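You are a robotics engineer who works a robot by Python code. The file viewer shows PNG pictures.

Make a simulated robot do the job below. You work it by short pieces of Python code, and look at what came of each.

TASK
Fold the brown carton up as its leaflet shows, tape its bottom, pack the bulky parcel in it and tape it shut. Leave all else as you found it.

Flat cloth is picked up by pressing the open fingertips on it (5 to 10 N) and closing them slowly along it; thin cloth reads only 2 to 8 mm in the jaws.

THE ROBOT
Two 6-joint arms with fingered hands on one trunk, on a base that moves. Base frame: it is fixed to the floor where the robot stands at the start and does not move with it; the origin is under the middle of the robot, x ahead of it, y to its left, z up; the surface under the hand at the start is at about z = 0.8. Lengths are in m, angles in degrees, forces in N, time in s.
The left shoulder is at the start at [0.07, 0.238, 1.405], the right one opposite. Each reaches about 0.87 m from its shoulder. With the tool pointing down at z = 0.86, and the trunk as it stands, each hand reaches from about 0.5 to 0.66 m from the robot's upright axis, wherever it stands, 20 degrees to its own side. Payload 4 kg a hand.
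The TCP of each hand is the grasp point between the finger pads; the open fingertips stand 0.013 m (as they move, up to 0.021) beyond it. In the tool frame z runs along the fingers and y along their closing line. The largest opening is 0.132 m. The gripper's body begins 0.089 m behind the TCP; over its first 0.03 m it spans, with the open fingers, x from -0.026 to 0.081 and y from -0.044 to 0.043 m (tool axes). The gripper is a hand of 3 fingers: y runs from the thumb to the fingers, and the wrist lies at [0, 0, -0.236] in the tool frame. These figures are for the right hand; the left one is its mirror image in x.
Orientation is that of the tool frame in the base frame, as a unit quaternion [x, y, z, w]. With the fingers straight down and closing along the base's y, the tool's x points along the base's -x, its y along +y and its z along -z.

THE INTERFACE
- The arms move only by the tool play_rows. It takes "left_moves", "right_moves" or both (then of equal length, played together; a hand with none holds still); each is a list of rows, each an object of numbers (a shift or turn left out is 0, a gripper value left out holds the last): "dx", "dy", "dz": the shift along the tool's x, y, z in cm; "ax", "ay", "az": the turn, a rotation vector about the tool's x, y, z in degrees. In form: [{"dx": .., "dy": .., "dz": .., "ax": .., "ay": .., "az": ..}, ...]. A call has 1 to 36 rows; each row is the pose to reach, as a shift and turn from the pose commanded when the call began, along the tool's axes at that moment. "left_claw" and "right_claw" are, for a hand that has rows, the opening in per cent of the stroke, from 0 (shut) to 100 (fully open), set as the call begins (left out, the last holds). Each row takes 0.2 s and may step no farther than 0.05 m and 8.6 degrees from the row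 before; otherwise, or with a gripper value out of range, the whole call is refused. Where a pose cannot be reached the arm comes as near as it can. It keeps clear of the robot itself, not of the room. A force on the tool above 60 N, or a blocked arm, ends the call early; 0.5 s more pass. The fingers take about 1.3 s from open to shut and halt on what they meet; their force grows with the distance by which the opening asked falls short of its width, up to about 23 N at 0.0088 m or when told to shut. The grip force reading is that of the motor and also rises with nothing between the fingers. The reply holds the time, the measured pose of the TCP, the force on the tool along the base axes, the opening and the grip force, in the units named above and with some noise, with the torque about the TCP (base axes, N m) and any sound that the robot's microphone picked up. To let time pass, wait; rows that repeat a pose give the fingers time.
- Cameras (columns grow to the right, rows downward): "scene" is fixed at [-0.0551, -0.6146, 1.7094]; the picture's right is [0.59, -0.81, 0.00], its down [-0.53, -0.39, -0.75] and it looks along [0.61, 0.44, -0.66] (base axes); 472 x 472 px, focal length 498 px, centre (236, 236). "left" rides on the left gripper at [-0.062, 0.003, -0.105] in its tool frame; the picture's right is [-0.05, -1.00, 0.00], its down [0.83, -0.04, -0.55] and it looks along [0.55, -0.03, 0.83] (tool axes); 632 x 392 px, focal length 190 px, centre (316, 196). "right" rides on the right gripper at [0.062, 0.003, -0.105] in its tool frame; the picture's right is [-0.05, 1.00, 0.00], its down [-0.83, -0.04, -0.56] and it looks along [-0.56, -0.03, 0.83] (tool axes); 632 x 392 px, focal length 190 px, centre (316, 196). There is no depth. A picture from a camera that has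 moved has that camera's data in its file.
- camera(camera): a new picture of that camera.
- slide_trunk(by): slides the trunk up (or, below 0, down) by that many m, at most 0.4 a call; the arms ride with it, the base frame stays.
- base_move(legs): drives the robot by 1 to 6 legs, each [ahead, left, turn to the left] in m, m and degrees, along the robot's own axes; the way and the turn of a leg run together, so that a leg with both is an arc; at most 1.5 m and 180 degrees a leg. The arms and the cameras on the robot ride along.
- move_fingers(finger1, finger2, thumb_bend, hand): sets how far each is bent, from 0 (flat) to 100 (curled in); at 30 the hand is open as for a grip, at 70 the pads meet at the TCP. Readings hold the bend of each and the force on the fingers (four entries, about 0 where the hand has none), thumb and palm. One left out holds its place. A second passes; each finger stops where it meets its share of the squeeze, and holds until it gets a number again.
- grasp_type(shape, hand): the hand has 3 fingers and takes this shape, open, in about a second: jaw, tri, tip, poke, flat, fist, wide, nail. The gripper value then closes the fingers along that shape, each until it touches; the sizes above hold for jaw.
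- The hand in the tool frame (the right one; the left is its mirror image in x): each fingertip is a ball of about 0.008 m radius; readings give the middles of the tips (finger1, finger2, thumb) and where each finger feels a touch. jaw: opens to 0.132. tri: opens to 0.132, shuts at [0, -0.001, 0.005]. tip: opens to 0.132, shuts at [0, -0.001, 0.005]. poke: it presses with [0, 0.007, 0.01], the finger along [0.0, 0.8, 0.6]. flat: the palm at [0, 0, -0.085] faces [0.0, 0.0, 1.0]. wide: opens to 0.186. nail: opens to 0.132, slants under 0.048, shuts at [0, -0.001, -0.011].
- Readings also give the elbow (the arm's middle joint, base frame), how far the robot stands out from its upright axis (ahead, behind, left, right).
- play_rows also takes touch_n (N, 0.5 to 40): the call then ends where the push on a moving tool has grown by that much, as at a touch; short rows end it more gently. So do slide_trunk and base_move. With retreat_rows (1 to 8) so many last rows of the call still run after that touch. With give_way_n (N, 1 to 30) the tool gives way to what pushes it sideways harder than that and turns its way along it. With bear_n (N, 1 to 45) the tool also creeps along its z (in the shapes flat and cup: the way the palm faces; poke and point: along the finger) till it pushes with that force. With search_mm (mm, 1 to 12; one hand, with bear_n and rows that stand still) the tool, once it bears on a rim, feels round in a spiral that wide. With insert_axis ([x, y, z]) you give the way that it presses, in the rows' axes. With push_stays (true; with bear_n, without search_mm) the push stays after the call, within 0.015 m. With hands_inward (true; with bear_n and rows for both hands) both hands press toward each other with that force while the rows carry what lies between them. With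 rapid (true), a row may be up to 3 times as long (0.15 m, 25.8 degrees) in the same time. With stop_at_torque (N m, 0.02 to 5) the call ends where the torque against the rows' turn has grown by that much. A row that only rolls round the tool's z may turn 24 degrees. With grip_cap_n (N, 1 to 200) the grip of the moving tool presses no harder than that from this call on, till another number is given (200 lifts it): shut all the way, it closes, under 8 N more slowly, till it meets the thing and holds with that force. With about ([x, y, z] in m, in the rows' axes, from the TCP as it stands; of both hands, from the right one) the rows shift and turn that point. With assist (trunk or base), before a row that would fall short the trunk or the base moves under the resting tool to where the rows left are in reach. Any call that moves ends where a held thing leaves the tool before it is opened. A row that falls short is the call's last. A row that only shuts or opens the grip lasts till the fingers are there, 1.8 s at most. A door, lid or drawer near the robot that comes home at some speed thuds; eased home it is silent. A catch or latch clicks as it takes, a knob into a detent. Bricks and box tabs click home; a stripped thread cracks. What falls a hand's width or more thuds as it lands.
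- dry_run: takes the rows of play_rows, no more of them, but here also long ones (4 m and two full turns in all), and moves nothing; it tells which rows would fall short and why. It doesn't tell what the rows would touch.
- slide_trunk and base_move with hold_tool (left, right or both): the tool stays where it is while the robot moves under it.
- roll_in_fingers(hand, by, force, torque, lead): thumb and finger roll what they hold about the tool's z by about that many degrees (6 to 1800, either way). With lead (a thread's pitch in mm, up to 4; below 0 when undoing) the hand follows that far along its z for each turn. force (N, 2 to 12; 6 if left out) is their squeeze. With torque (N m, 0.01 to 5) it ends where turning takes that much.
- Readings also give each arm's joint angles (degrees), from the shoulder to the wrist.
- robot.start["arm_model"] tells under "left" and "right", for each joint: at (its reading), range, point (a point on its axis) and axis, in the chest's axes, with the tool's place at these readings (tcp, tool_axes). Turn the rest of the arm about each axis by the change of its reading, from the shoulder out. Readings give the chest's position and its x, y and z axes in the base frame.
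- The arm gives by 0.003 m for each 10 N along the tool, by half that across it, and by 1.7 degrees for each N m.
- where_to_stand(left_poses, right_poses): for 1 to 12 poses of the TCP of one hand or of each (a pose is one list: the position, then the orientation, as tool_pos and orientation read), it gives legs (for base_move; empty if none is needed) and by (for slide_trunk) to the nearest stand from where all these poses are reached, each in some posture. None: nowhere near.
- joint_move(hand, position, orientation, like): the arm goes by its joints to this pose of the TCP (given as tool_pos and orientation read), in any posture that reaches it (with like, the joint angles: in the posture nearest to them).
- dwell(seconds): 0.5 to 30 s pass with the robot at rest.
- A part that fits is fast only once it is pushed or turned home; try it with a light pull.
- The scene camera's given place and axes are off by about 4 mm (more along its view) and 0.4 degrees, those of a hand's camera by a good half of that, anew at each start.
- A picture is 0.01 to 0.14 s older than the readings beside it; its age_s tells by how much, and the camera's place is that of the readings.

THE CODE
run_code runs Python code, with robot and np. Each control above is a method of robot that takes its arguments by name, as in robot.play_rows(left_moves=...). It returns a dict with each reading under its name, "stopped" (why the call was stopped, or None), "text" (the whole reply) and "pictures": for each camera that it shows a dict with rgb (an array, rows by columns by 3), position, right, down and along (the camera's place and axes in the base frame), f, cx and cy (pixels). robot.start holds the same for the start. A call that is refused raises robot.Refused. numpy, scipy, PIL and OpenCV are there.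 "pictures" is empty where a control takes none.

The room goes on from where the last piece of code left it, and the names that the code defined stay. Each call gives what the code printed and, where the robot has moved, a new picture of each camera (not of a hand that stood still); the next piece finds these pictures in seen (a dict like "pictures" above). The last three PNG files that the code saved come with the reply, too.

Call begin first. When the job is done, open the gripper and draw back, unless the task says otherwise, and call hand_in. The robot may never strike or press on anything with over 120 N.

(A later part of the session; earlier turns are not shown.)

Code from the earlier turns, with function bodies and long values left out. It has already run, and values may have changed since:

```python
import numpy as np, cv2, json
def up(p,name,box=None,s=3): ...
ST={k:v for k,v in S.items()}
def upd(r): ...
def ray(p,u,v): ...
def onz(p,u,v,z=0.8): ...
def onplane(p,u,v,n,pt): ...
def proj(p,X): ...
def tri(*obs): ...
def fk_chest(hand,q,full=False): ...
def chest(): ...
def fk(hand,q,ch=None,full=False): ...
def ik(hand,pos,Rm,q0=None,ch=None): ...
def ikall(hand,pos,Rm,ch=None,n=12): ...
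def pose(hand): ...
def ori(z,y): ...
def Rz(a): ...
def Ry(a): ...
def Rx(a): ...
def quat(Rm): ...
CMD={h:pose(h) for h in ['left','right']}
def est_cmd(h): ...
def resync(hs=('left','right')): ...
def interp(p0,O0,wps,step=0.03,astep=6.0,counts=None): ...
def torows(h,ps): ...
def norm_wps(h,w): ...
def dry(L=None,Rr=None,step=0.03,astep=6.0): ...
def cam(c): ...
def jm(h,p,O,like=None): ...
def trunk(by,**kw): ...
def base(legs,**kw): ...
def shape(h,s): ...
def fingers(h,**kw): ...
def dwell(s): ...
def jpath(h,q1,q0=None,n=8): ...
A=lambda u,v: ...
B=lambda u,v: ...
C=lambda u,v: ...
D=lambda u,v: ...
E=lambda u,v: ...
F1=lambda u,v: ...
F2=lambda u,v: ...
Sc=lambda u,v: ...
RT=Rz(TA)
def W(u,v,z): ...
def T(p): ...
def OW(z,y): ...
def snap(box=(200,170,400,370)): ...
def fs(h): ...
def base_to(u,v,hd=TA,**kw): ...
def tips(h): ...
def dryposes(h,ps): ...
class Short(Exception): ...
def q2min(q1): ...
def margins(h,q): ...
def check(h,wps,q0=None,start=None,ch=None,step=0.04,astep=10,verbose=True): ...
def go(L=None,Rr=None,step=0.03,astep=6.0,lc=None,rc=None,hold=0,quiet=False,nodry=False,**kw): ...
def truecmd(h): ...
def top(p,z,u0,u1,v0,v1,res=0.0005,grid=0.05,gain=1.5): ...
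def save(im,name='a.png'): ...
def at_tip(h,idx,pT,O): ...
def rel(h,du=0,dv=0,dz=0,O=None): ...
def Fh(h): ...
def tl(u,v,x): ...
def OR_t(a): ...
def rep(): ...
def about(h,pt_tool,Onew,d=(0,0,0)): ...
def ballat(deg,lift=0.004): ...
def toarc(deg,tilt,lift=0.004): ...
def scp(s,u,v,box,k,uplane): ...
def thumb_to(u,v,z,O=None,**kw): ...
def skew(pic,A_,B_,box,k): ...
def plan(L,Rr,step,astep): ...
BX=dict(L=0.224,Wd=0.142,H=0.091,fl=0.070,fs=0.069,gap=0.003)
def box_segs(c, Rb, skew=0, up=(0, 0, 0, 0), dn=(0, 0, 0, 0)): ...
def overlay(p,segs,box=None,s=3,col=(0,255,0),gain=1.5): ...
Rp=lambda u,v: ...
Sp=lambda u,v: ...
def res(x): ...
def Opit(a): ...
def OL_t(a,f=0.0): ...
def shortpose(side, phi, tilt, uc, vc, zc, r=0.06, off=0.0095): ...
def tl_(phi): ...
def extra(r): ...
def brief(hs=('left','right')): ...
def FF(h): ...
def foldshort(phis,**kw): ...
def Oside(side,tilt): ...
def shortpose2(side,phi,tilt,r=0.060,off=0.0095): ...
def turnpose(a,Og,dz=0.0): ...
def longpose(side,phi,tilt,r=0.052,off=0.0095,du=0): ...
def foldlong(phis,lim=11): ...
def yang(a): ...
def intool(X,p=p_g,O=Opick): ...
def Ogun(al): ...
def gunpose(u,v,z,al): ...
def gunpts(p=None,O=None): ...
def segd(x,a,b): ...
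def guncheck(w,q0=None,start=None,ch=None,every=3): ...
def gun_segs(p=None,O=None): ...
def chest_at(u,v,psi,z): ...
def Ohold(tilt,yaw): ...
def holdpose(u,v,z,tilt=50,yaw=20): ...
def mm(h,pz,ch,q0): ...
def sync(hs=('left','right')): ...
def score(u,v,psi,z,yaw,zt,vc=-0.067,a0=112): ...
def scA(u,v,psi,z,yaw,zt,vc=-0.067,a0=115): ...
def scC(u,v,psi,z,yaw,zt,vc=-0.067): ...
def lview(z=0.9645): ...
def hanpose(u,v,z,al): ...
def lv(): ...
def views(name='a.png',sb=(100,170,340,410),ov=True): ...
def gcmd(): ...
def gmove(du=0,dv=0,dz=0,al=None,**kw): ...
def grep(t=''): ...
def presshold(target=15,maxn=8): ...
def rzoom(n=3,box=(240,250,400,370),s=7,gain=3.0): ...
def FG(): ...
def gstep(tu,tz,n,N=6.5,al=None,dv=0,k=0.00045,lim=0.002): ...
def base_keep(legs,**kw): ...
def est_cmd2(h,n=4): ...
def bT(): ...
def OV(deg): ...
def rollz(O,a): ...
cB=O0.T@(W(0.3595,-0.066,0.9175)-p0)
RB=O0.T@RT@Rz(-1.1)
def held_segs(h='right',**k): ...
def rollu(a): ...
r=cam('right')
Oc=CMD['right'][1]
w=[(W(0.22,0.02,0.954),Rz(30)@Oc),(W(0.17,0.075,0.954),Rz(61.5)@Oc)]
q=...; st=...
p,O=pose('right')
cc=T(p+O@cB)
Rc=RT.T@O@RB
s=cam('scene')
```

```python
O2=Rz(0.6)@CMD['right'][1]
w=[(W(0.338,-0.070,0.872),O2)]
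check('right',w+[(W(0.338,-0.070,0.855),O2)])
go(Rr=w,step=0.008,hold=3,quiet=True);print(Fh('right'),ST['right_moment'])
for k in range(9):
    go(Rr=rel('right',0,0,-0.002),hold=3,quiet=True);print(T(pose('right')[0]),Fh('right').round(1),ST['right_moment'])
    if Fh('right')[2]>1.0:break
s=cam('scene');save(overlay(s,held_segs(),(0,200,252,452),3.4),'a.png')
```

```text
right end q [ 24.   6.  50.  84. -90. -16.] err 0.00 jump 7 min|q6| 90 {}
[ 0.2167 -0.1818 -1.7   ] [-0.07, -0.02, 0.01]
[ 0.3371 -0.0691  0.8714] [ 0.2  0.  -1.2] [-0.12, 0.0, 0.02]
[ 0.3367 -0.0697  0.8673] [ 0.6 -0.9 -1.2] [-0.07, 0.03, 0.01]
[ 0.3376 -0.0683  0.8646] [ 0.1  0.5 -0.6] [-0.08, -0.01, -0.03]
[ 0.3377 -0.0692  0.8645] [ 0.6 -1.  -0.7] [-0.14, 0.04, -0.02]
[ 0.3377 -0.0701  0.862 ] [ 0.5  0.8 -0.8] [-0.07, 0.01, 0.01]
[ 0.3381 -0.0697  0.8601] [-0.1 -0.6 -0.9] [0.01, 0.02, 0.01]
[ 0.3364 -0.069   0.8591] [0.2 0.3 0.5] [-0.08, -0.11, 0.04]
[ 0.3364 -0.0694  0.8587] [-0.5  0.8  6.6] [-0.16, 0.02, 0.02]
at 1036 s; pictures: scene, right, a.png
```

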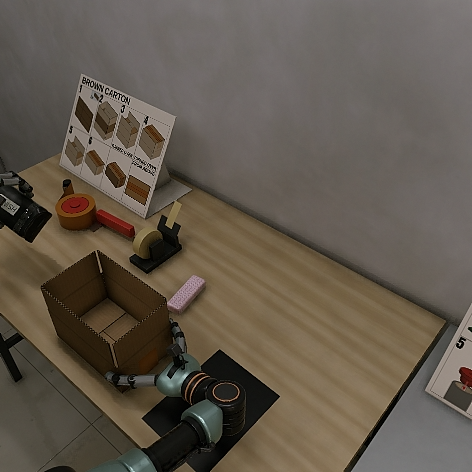

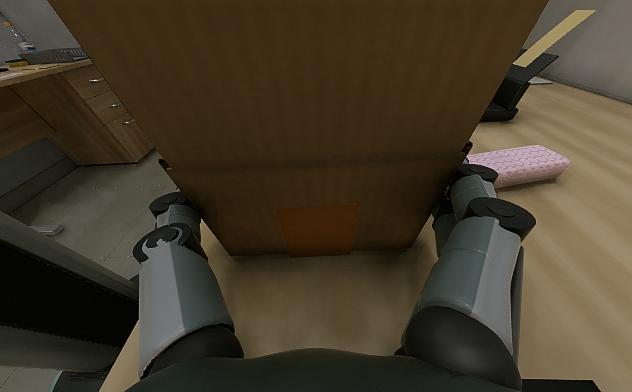

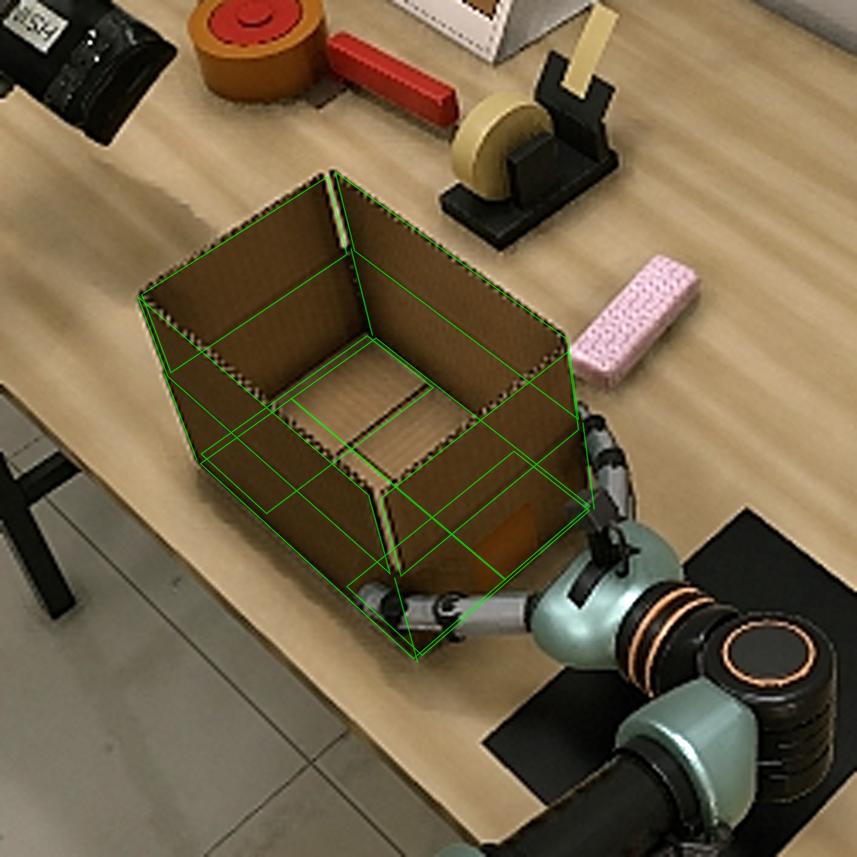

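```python
go(Rr=rel('right',0,0,0.001),hold=1,quiet=True)
p,O=pose('right');print(T(p+O@cB))
go(Rr=rel('right'),rc=100,hold=8,quiet=True)
go(Rr=[rel('right',0,-0.035,0.01),rel('right',0,-0.09,0.08)],step=0.01)
shape('right','jaw')
trunk(0.135);sync()
s=cam('scene');r=cam('right')
sg,P_=box_segs((0.3375,0.0295,0.847),Rz(90),up=(0,0,0,0),dn=(90,90,90,90))
save(np.hstack([overlay(s,sg,(0,220,232,452),3.38)[:784],overlay(r,sg,(100,0,532,392),2)]),'a.png')
```

```text
[0.3356 0.0285 0.8475]
R T [ 0.3364 -0.1617  0.9374] z [ 0.01  0.98 -0.19] y [ 1. -0.  0.] F [-0.2  0.2 -0.1] M [ 0.   -0.01 -0.06] gap 0.186 gf 0.1 q [ 21  18  68  96 -96  -2]
L T [0.352  0.3696 1.1298] z [ 0.5   0.15 -0.85] y [ 0.86 -0.02  0.51] F [ 0.1  0.6 -3.9] M [0.01 0.02 0.01] gap 0.0733 gf 14.5 q [ 13  33 118  23 -98  12]
R T [ 0.3356 -0.1614  1.0713] z [ 0.    0.98 -0.19] y [ 1. -0.  0.] F [0.4 0.1 0. ] M [-0.04 -0.02  0.01] gap 0.1323 gf 0.1 q [ 20  18  68  96 -96  -2]
[-0.1851, -0.0011, 1.4232]
at 1047 s; pictures: scene, right, left, a.png
```

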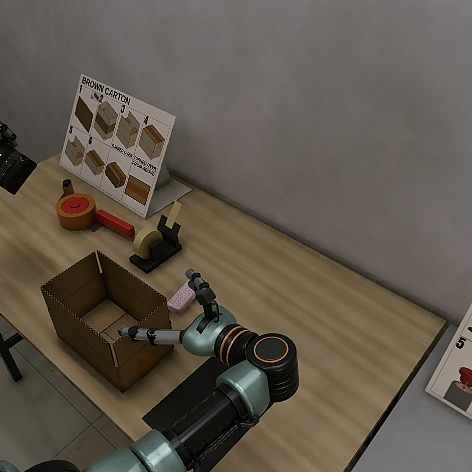

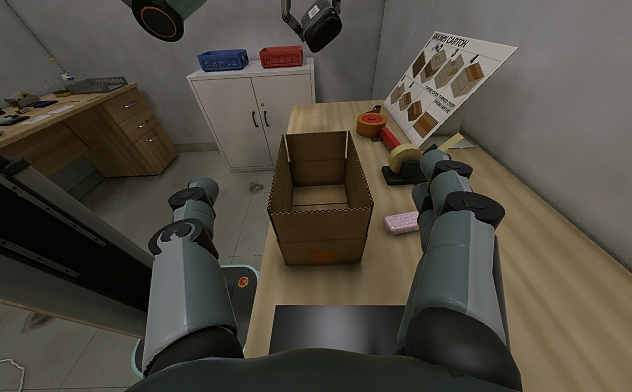

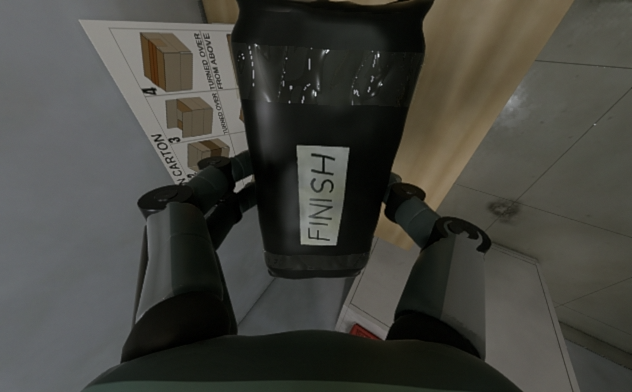

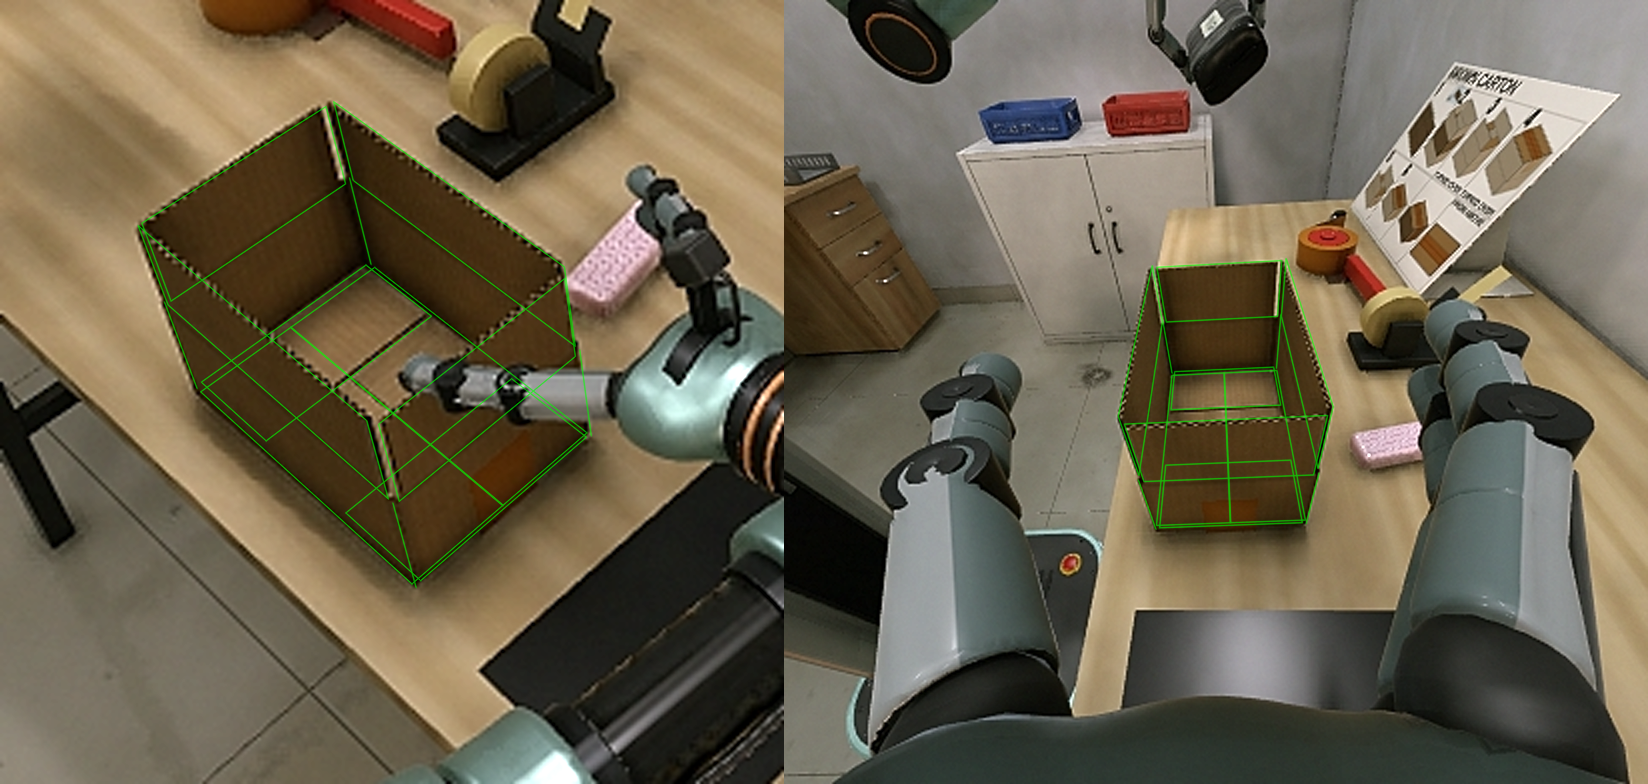

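```python
trunk(0.055);base_to(-0.187,-0.20);sync()
w=[(W(0.339,0.09,1.07),OW([0.15,0.05,-1],[1,0,0.15])),(W(0.339,0.03,1.015),OV(0))]
check('left',w+[(W(0.339,0.03,0.83),OV(0))])
go(L=w,step=0.015,astep=4,hold=2)
s=cam('scene');l=cam('left');r=cam('right')
save(np.hstack([overlay(s,sg,(0,150,302,452),2.6)[:784],overlay(l,sg,(60,0,572,392),2,gain=2)]),'a.png')
```

```text
L T [0.3524 0.3686 1.1842] z [ 0.5   0.15 -0.85] y [ 0.86 -0.02  0.51] F [-0.6  0.8 -2.9] M [0.02 0.02 0.02] gap 0.0733 gf 15.2 q [ 13  33 118  23 -98  12]
R T [ 0.3365 -0.1601  1.126 ] z [ 0.    0.98 -0.19] y [ 1. -0.  0.] F [0.1 1.3 0. ] M [ 0.    0.   -0.01] gap 0.1323 gf 0.0 q [ 21  18  68  96 -96  -2]
[-0.1855, -0.0004, 1.4768]
L T [0.3565 0.187  1.1843] z [ 0.5   0.14 -0.85] y [ 0.86 -0.02  0.51] F [-0.9  0.7 -2.4] M [-0.04  0.01  0.03] gap 0.0733 gf 15.3 q [ 13  33 118  23 -98  12]
R T [ 0.3342 -0.3436  1.1274] z [ 0.02  0.98 -0.19] y [ 1.   -0.02  0.  ] F [-0.5 -0.1 -0.2] M [-0.03 -0.01  0.01] gap 0.1323 gf 0.2 q [ 20  18  69  96 -96  -1]
[-0.2075, -0.1807, -5.3]
base T [-0.191  -0.1981  0.    ]
left end q [ 27.  -1.  42.  -1. -69.   1.] err 0.00 jump 13 min|q6| 69 {'body': 8, 'q6': 6}
L T [0.3371 0.03   1.0135] z [ 0.  0. -1.] y [1. 0. 0.] F [ 0.4  0.1 -3.2] M [ 0.01 -0.03  0.02] gap 0.0733 gf 14.6 q [  21   -1   86   -1 -106    0]
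at 1055 s; pictures: scene, right, left, a.png
```

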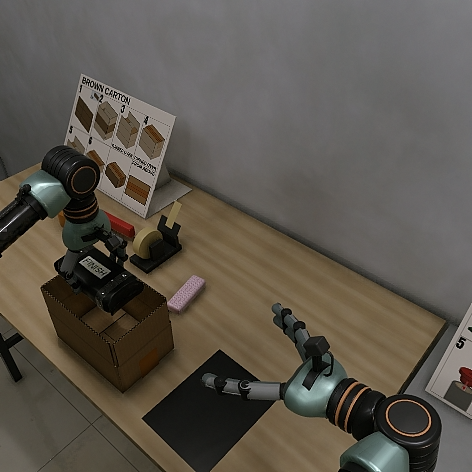

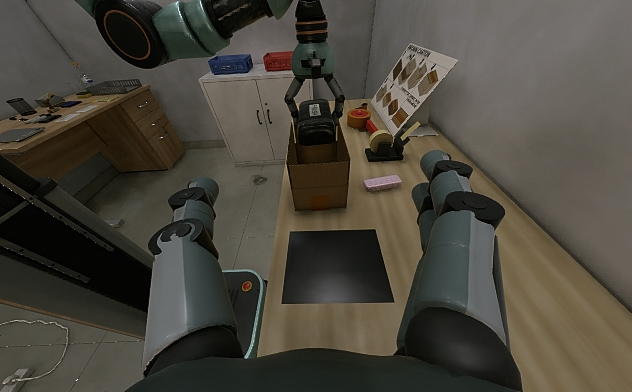

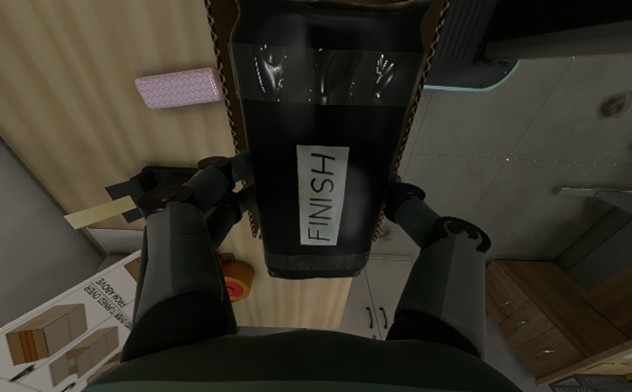

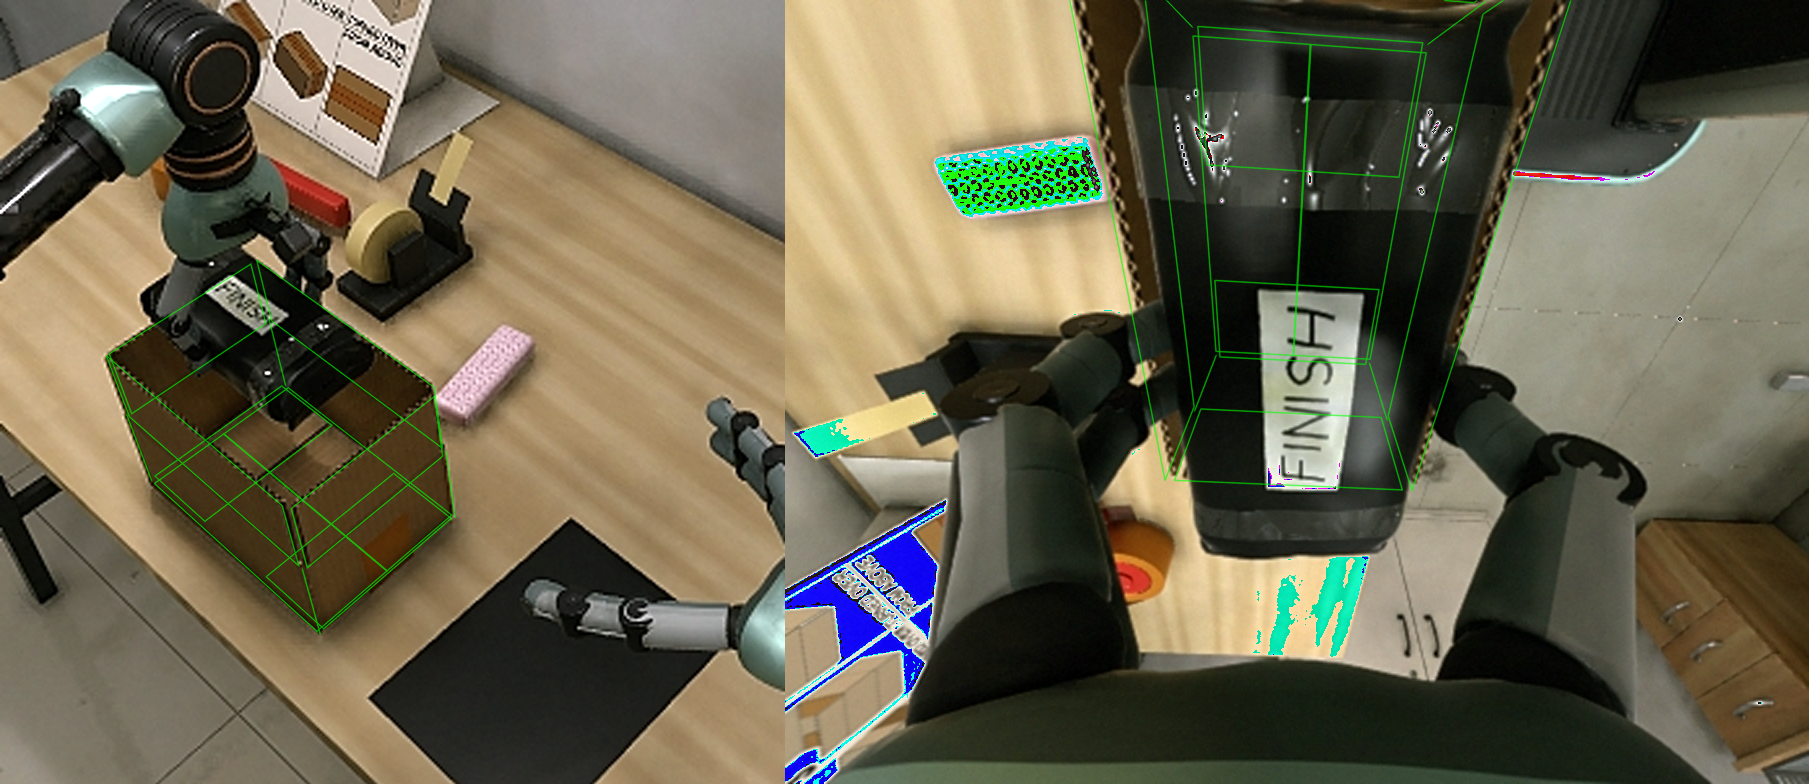

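```python
go(L=(W(0.340,0.03,0.935),OV(0)),step=0.008,touch_n=2.5)
l=cam('left');r=cam('right');s=cam('scene')
save(np.hstack([overlay(r,[],(270,70,370,220),5.2,gain=2.0)[:780],overlay(l,[],(60,0,572,392),2,gain=2.0)[:780]]),'a.png')
```

```text
L T [0.3395 0.0302 0.934 ] z [ 0.  0. -1.] y [1. 0. 0.] F [ 0.6  0.3 -3. ] M [-0.01  0.02 -0.01] gap 0.0735 gf 15.2 q [ 20  -1  73  -1 -92   1]
at 1059 s; pictures: scene, left, a.png
```

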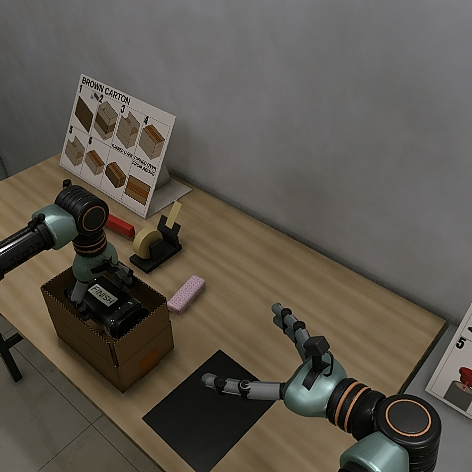

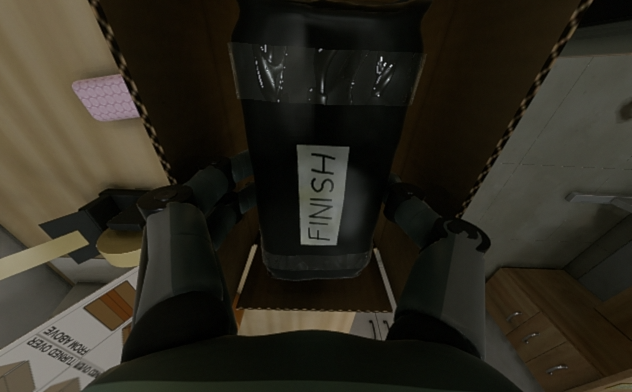

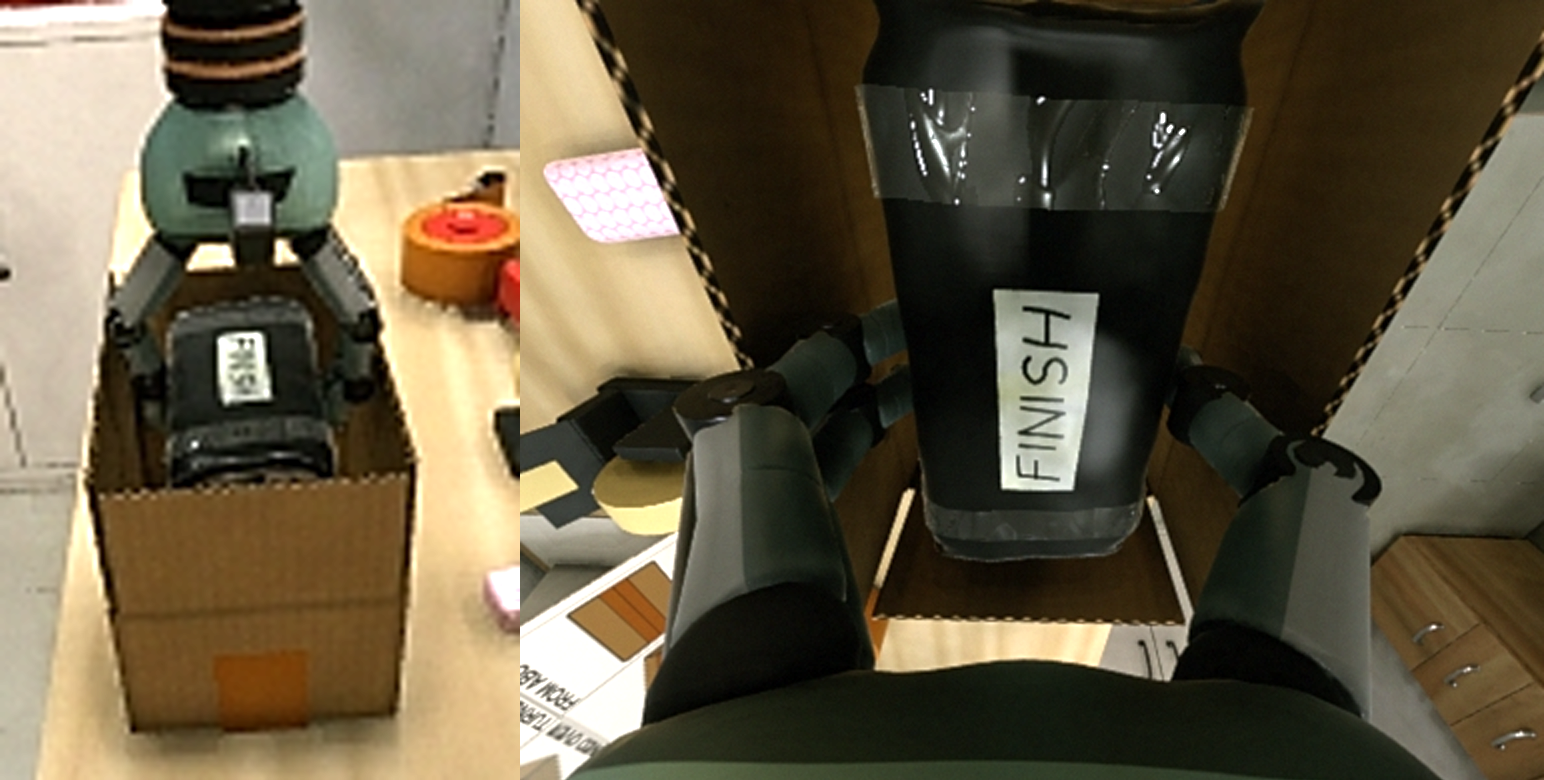

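```python
r=go(L=(W(0.3402,0.03,0.845),OV(0)),step=0.004,touch_n=4.5)
dwell(0.6);print(Fh('left'));fs('left')
l=cam('left');r=cam('right');s=cam('scene')
save(np.hstack([overlay(r,sg,(270,70,370,220),5.2,gain=2.0)[:780],overlay(l,[],(60,0,572,392),2,gain=2.0)[:780]]),'a.png')
```

```text
L T [0.3406 0.0309 0.8433] z [ 0.  0. -1.] y [1. 0. 0.] F [-0.6  0.3 -3. ] M [ 0.   -0.03  0.02] gap 0.0735 gf 14.6 q [ 25  -1  49  -1 -73   1]
[ 0.6712  0.3599 -2.    ]
left jaw tips [[-0.0124, 0.0426, 0.0047], [0.0113, 0.0434, 0.0049], [-0.0002, -0.0482, 0.0044]] bend [49.0, 49.0, 47.0] ff [6.6, 6.9, 0.1, 0.0, 13.1, 0.1] gap 0.0735
at 1065 s; pictures: scene, left, a.png
```

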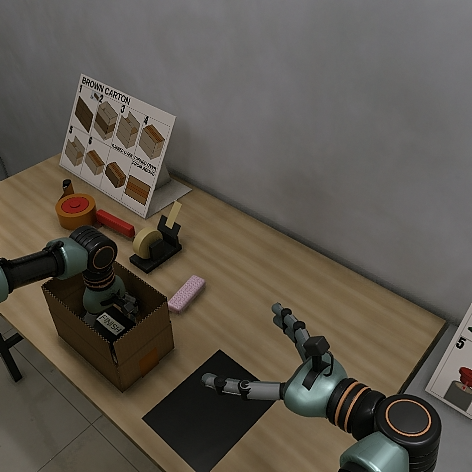

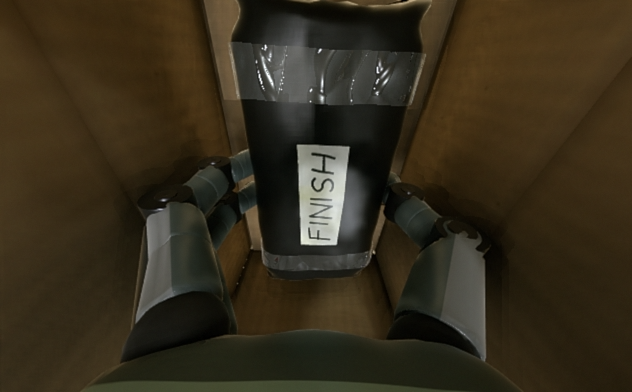

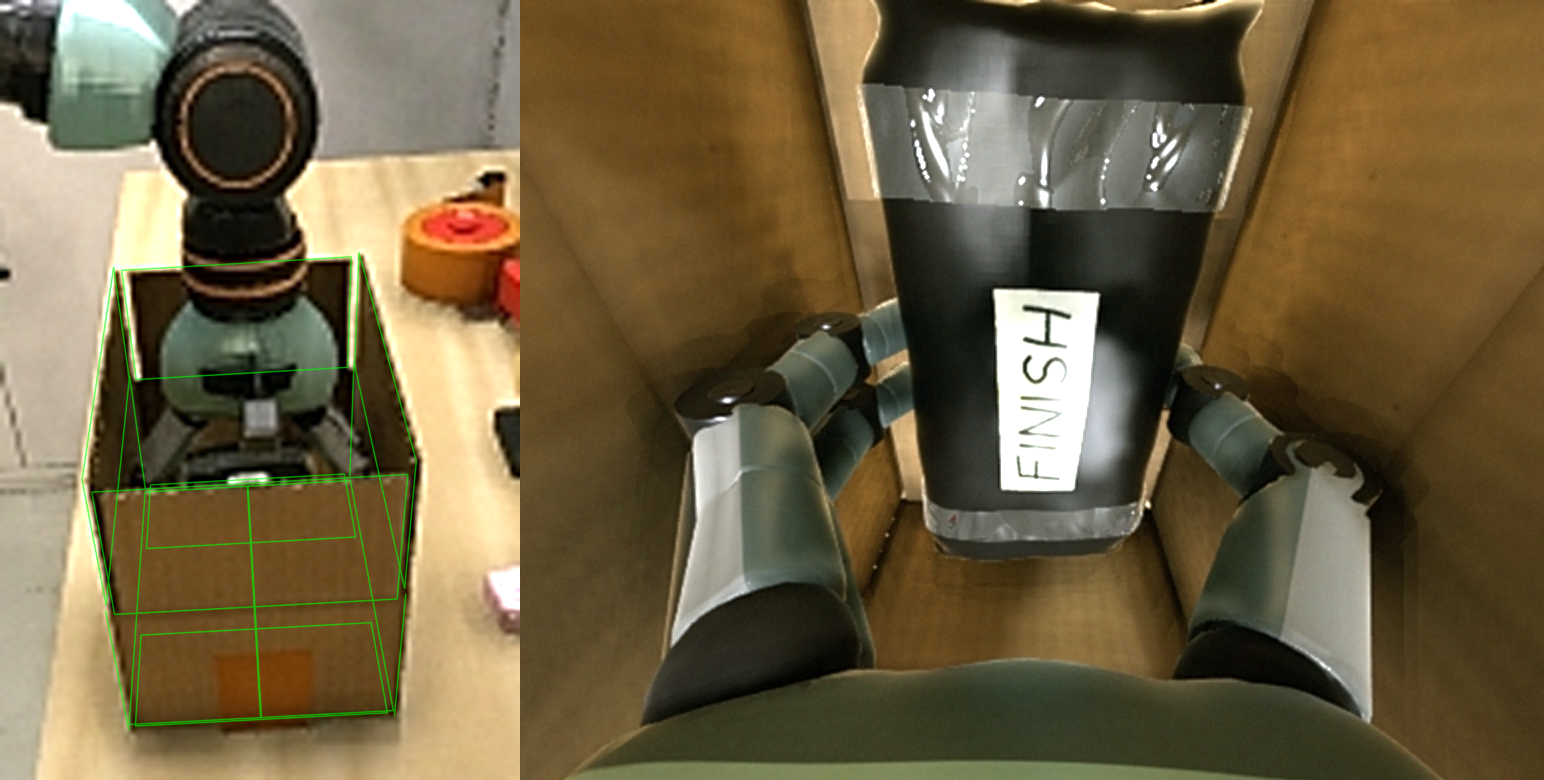

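```python
for k in range(9):
    go(L=rel('left',0,0,-0.002),hold=3,quiet=True);print(T(pose('left')[0]),Fh('left').round(1))
    if Fh('left')[2]>0.0:break
go(L=rel('left'),lc=63,hold=8);fs('left');print(ST['left_touch'])
```

```text
[0.3403 0.0293 0.8408] [-0.2  0.1 -2.9]
[0.3415 0.0309 0.8392] [-0.9 -0.1 -2.9]
[0.3407 0.03   0.8383] [-0.1 -0.7 -2.5]
[0.3402 0.0308 0.8372] [ 1.3  0.4 -0.3]
[0.3403 0.0309 0.8367] [0.2 0.  2.3]
L T [0.3399 0.0308 0.837 ] z [ 0. -0. -1.] y [1. 0. 0.] F [-1.1  0.3 -0.4] M [0.   0.08 0.01] gap 0.0812 gf 0.0 q [ 26  -1  46  -1 -72   1]
left jaw tips [[-0.0131, 0.0476, 0.0053], [0.0121, 0.0477, 0.0053], [-0.0002, -0.0511, 0.004]] bend [46.0, 46.0, 45.0] ff [2.0, 0.0, 0.0, 0.0, 1.4, 0.0] gap 0.0812
[[-0.0114, 0.0681, -0.0489], None, [-0.0002, -0.0719, -0.0503]]
at 1073 s; pictures: scene, left
```

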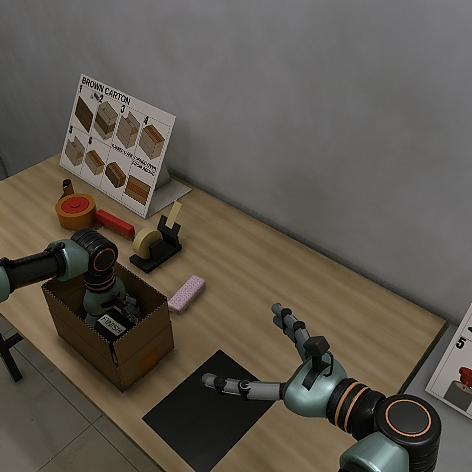

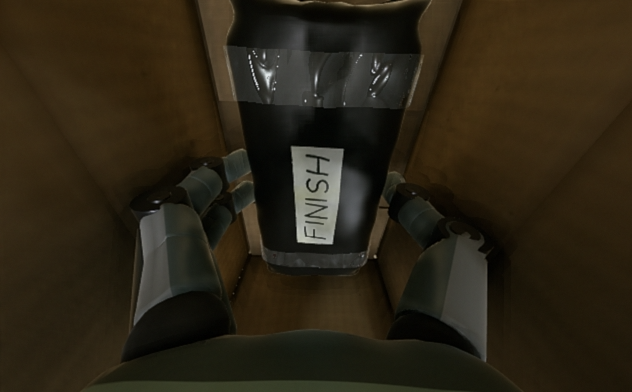

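```python
go(L=rel('left'),lc=60,hold=6,quiet=True);fs('left');print(ST['left_touch'])
for k in range(4):
    go(L=rel('left',0,0,0.006),step=0.002,hold=2,quiet=True);print(T(pose('left')[0]),Fh('left').round(1),ST['left_finger forces'])
    if Fh('left')[2]<-2.2:break
r=cam('right');l=cam('left')
save(np.hstack([overlay(r,sg,(270,70,370,220),5.2,gain=2.0)[:780],overlay(l,[],(60,0,572,392),2,gain=2.0)[:780]]),'a.png')
```

```text
left jaw tips [[-0.0113, 0.0471, 0.0049], [0.0116, 0.0474, 0.0052], [0.0, -0.0501, 0.0039]] bend [46.0, 46.0, 46.0] ff [0.9, 0.2, 0.0, 0.1, 1.0, 0.1] gap 0.0786
[[-0.0122, 0.0404, 0.0063], None, [0.0006, -0.0418, 0.005]]
[0.3405 0.0311 0.8396] [-0.9  0.1 -0.7] [0.5, 0.0, 0.0, 0.0, 0.5, 0.0]
  >> stopped in row 4 (left hand): the held thing left the tool; the commanded pose is now the measured one
[0.3408 0.0324 0.843 ] [-0.3  0.1 -1. ] [0.1, 0.1, 0.0, 0.1, 0.0, 0.1]
[0.3396 0.0314 0.8498] [-0.8  0.3 -0.2] [0.7, 0.0, 0.1, 0.0, 0.1, 0.1]
[0.3408 0.0312 0.8557] [-1.2  0.4 -0.3] [0.5, 0.1, 0.1, 0.0, 0.0, 0.0]
at 1079 s; pictures: scene, left, a.png
```

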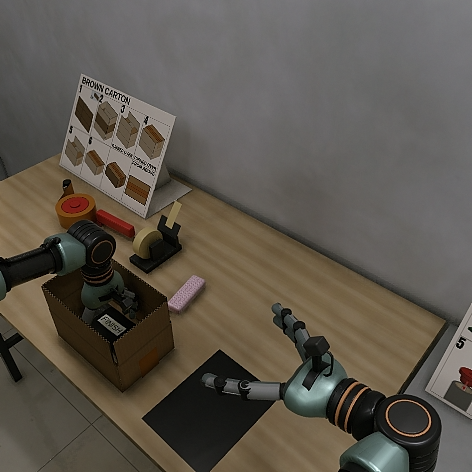

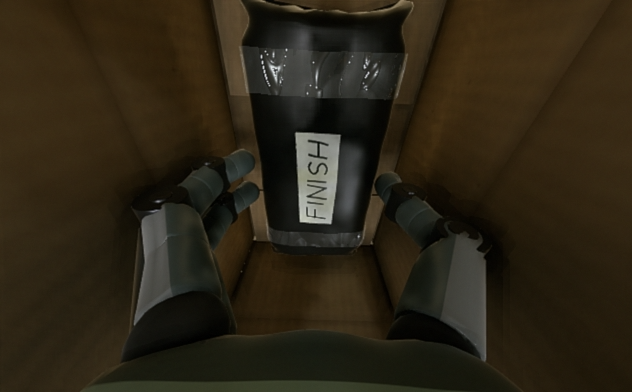

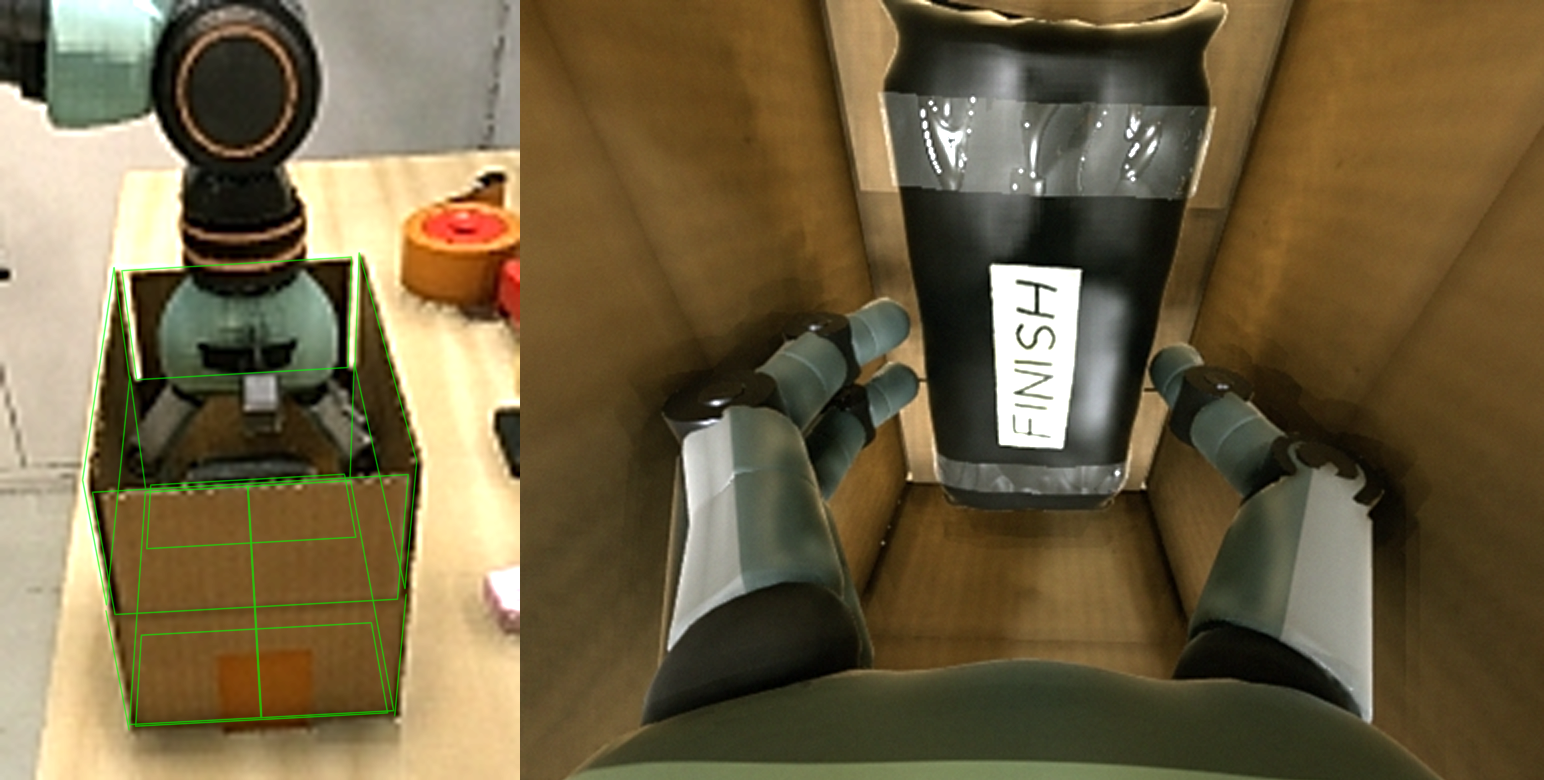

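```python
go(L=(W(0.3402,0.031,0.93),OV(0)),step=0.005,quiet=True);print(Fh('left'))
go(L=(W(0.3402,0.031,1.01),OV(0)),step=0.01,hold=2)
r=cam('right');l=cam('left');s=cam('scene')
sg,P_=box_segs((0.3385,0.0295,0.8485),Rz(90),up=(0,0,0,0),dn=(None,)*4)
save(np.hstack([overlay(s,sg,(0,220,232,452),3.38)[:784],overlay(l,sg,(160,0,472,300),2.62,gain=1.8)[:784]]),'a.png')
```

```text
[ 0.2167 -0.1818  0.6   ]
L T [0.3406 0.0268 1.009 ] z [ 0. -0. -1.] y [1. 0. 0.] F [-0.4 -0.3  0.9] M [0.04 0.   0.03] gap 0.0792 gf 0.1 q [  21   -1   85   -1 -106    0]
at 1085 s; pictures: scene, left, a.png
```

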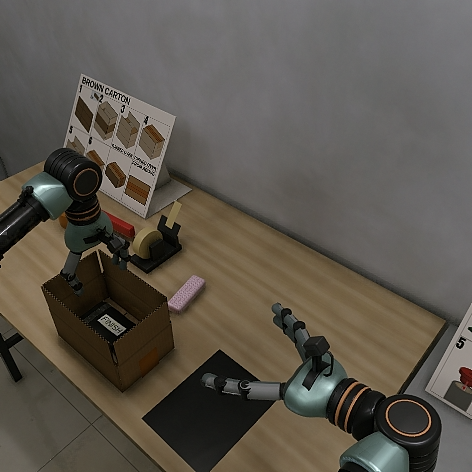

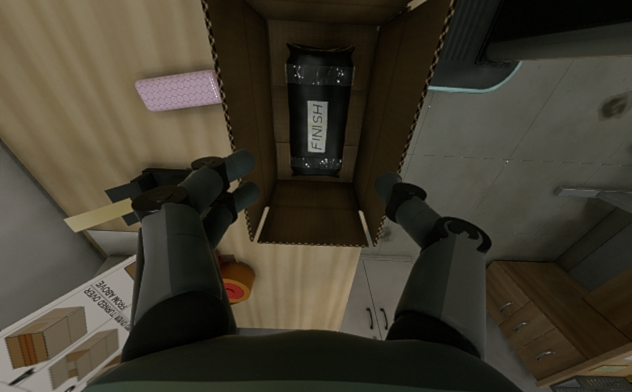

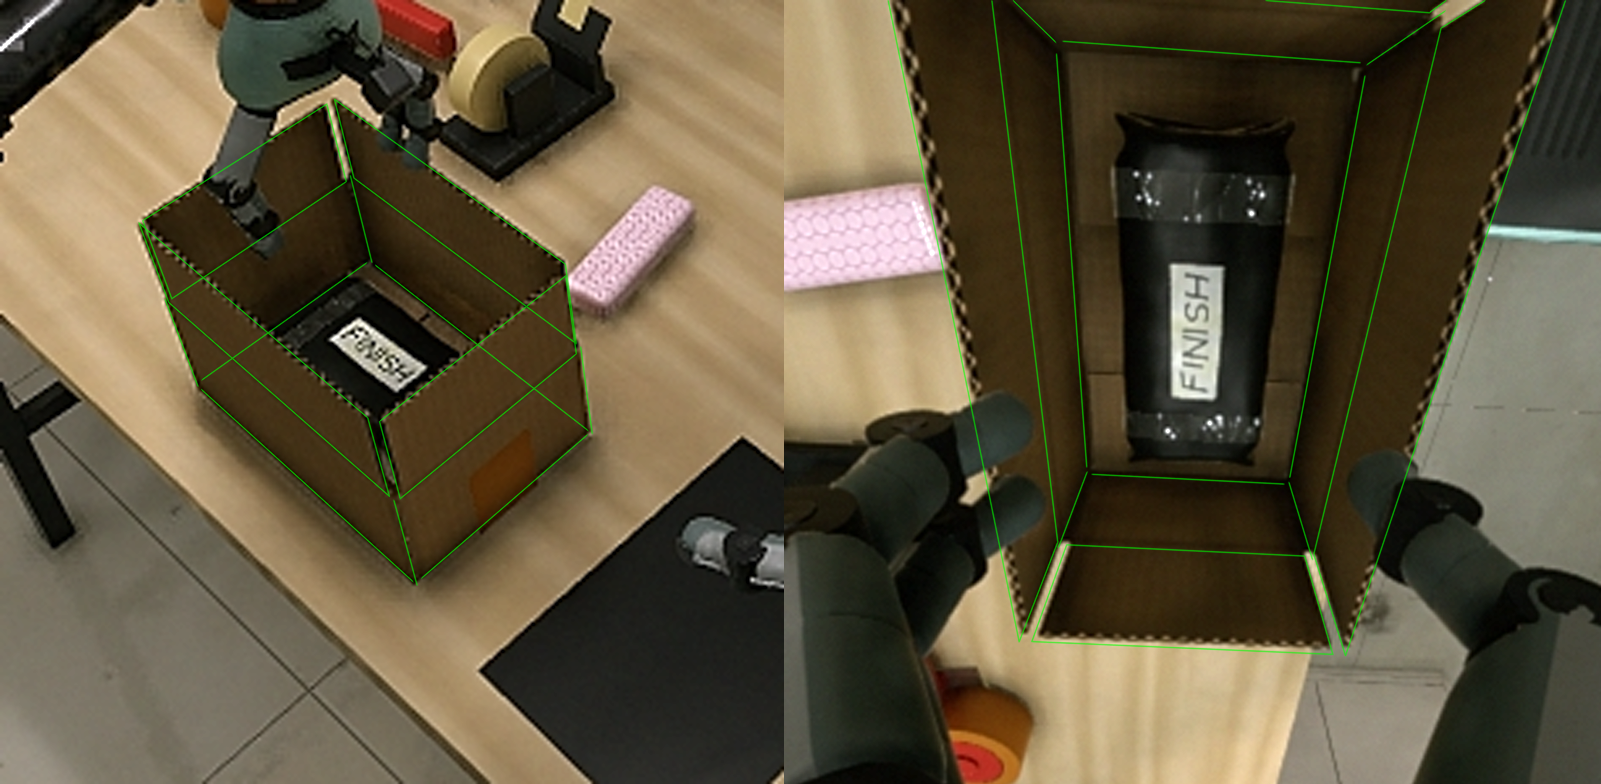

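```python
uc,vc,zc,zl=0.3385,0.029,0.888,0.890
def shortpose3(side,phi,tilt,r=0.058,off=0.0095):
    f=np.radians(phi);half=BX['L']/2-0.0015
    v=vc+side*(half-r*np.sin(f)+off*np.cos(f));z=zc+r*np.cos(f)+off*np.sin(f)
    O=Oside(side,tilt);n=RT@np.array([0,side*np.cos(f),np.sin(f)])
    d=O[:,0]@n
    # middle between the two fingertips sits 0.012*|d| off the flap; slide inward so that the outer tip stays on the flap
    return (W(uc,v,z)+n*0.012*abs(d)-O@np.array([0,0,0.004]),O)
go(L=(W(0.34,0.16,1.06),Oside(1,36)),step=0.02,lc=0,grip_cap_n=200,quiet=True)
go(Rr=(W(0.34,-0.33,1.08),Oside(-1,45)),step=0.02,rc=0,grip_cap_n=200,quiet=True)
base_to(-0.17,0.029);sync()
ch=chest_at(-0.17,0.029,0,1.40)
for side,h in((1,'left'),(-1,'right')):
    w=[shortpose3(side,0,40,off=0.03)]+[shortpose3(side,p,np.interp(p,[0,60],[40,34]),r=0.052) for p in(0,30,60,90,110)]
    check(h,w,ch=ch)
fs('left');fs('right')
```

```text
L T [0.358  0.3857 1.0592] z [ 0.   -0.59 -0.81] y [1. 0. 0.] F [ 0.2  0.5 -0.7] M [-0.02  0.01 -0.03] gap 0.0 gf 23.2 q [  27   33   65   65 -102   -8]
R T [ 0.3604 -0.105   1.0801] z [ 0.    0.71 -0.71] y [ 1. -0. -0.] F [-0.1 -0.2  0.9] M [ 0.01  0.05 -0.04] gap 0.0348 gf 0.0 q [  22    9   83   55 -101   10]
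[-0.1675, 0.0358, -5.1]
base T [-0.17    0.0211  0.    ]
left end q [ 17.  -6.  75.  28. -91.   3.] err 0.00 jump 13 min|q6| 91 {'body': 3, 'q6': 8}
right end q [ 17.  -6.  75.  28. -91.   3.] err 0.00 jump 9 min|q6| 91 {'body': 3, 'q6': 8}
left jaw tips [[-0.0118, 0.0017, 0.0031], [0.0119, 0.0015, 0.0046], [-0.0007, -0.0026, 0.0023]] bend [73.0, 73.0, 71.0] ff [0.0, 0.1, 0.1, 0.1, 0.0, 0.0] gap 0.0
right jaw tips [[0.0121, 0.0078, 0.0045], [-0.0116, 0.0097, 0.0046], [-0.0003, -0.0168, 0.0038]] bend [70.0, 69.0, 65.0] ff [0.0, 0.1, 0.0, 0.1, 0.0, 0.1] gap 0.0088
at 1092 s; pictures: scene, right, left
```

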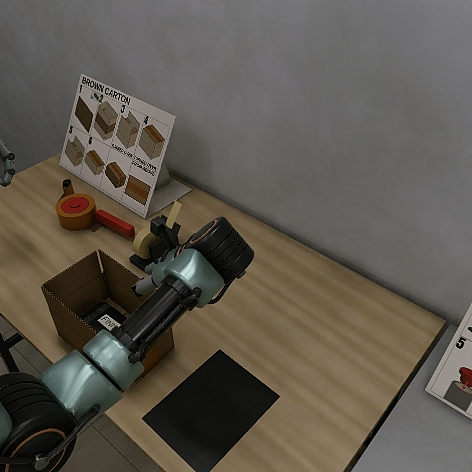

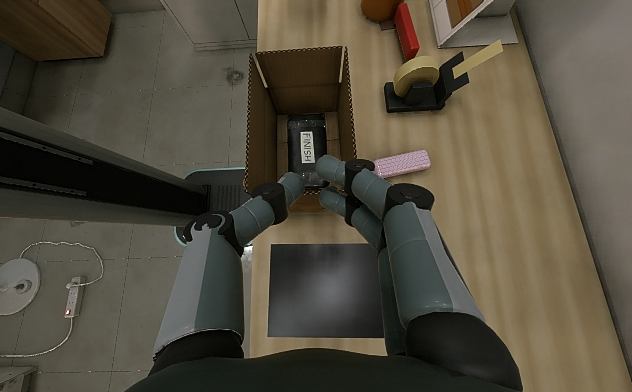

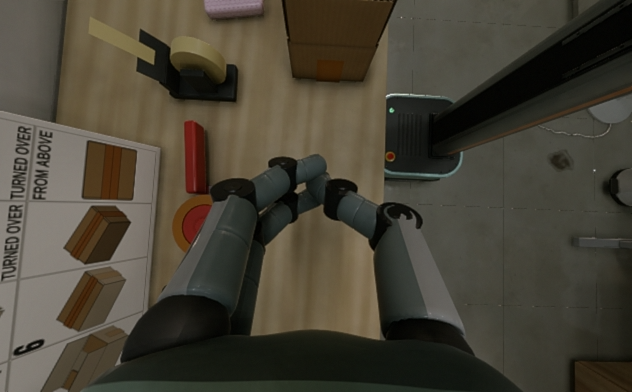

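```python
dwell(1.5);trunk(-0.075);sync()
tl3=lambda p:float(np.interp(p,[0,60],[40,36]))
go(L=shortpose3(1,0,40,r=0.10,off=0.04),Rr=shortpose3(-1,0,40,r=0.10,off=0.04),step=0.02,quiet=True)
go(L=shortpose3(1,0,40,r=0.052,off=0.02),Rr=shortpose3(-1,0,40,r=0.052,off=0.02),step=0.01,hold=2)
print(tips('left'),tips('right'))
l=cam('left');r=cam('right')
save(np.hstack([overlay(l,sg,(150,0,500,300),2.5,gain=1.8),overlay(r,sg,(150,0,500,300),2.5,gain=1.8)]),'a.png')
```

```text
L T [0.3569 0.3823 0.9852] z [ 0.   -0.58 -0.81] y [1. 0. 0.] F [ 0.4 -0.1 -0.3] M [-0.01 -0.   -0.02] gap 0.0 gf 22.8 q [  27   33   65   65 -102   -8]
R T [ 0.3598 -0.1057  1.0061] z [ 0.    0.71 -0.7 ] y [ 1. -0. -0.] F [ 0.4 -0.8  0.4] M [ 0.02  0.   -0.05] gap 0.0 gf 23.5 q [  22    9   83   55 -101   10]
[-0.1645, 0.0399, 1.4033]
L T [0.3391 0.1726 0.9431] z [ 0.   -0.64 -0.77] y [1. 0. 0.] F [-0.7 -0.3 -0.2] M [-0.01  0.02  0.  ] gap 0.0 gf 22.8 q [ 16   9  82  49 -97   5]
R T [ 0.3396 -0.1172  0.9411] z [ 0.    0.64 -0.77] y [ 1. -0.  0.] F [0.2 0.3 0.6] M [-0.01 -0.01  0.02] gap 0.0 gf 23.1 q [ 17   8  82  48 -97   4]
[[0.3409 0.1616 0.9483]
 [0.3406 0.1788 0.9319]
 [0.3366 0.1706 0.9418]] [[ 0.3391 -0.1057  0.9463]
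 [ 0.3392 -0.1237  0.9303]
 [ 0.3363 -0.1162  0.9395]]
at 1101 s; pictures: scene, right, left, a.png
```

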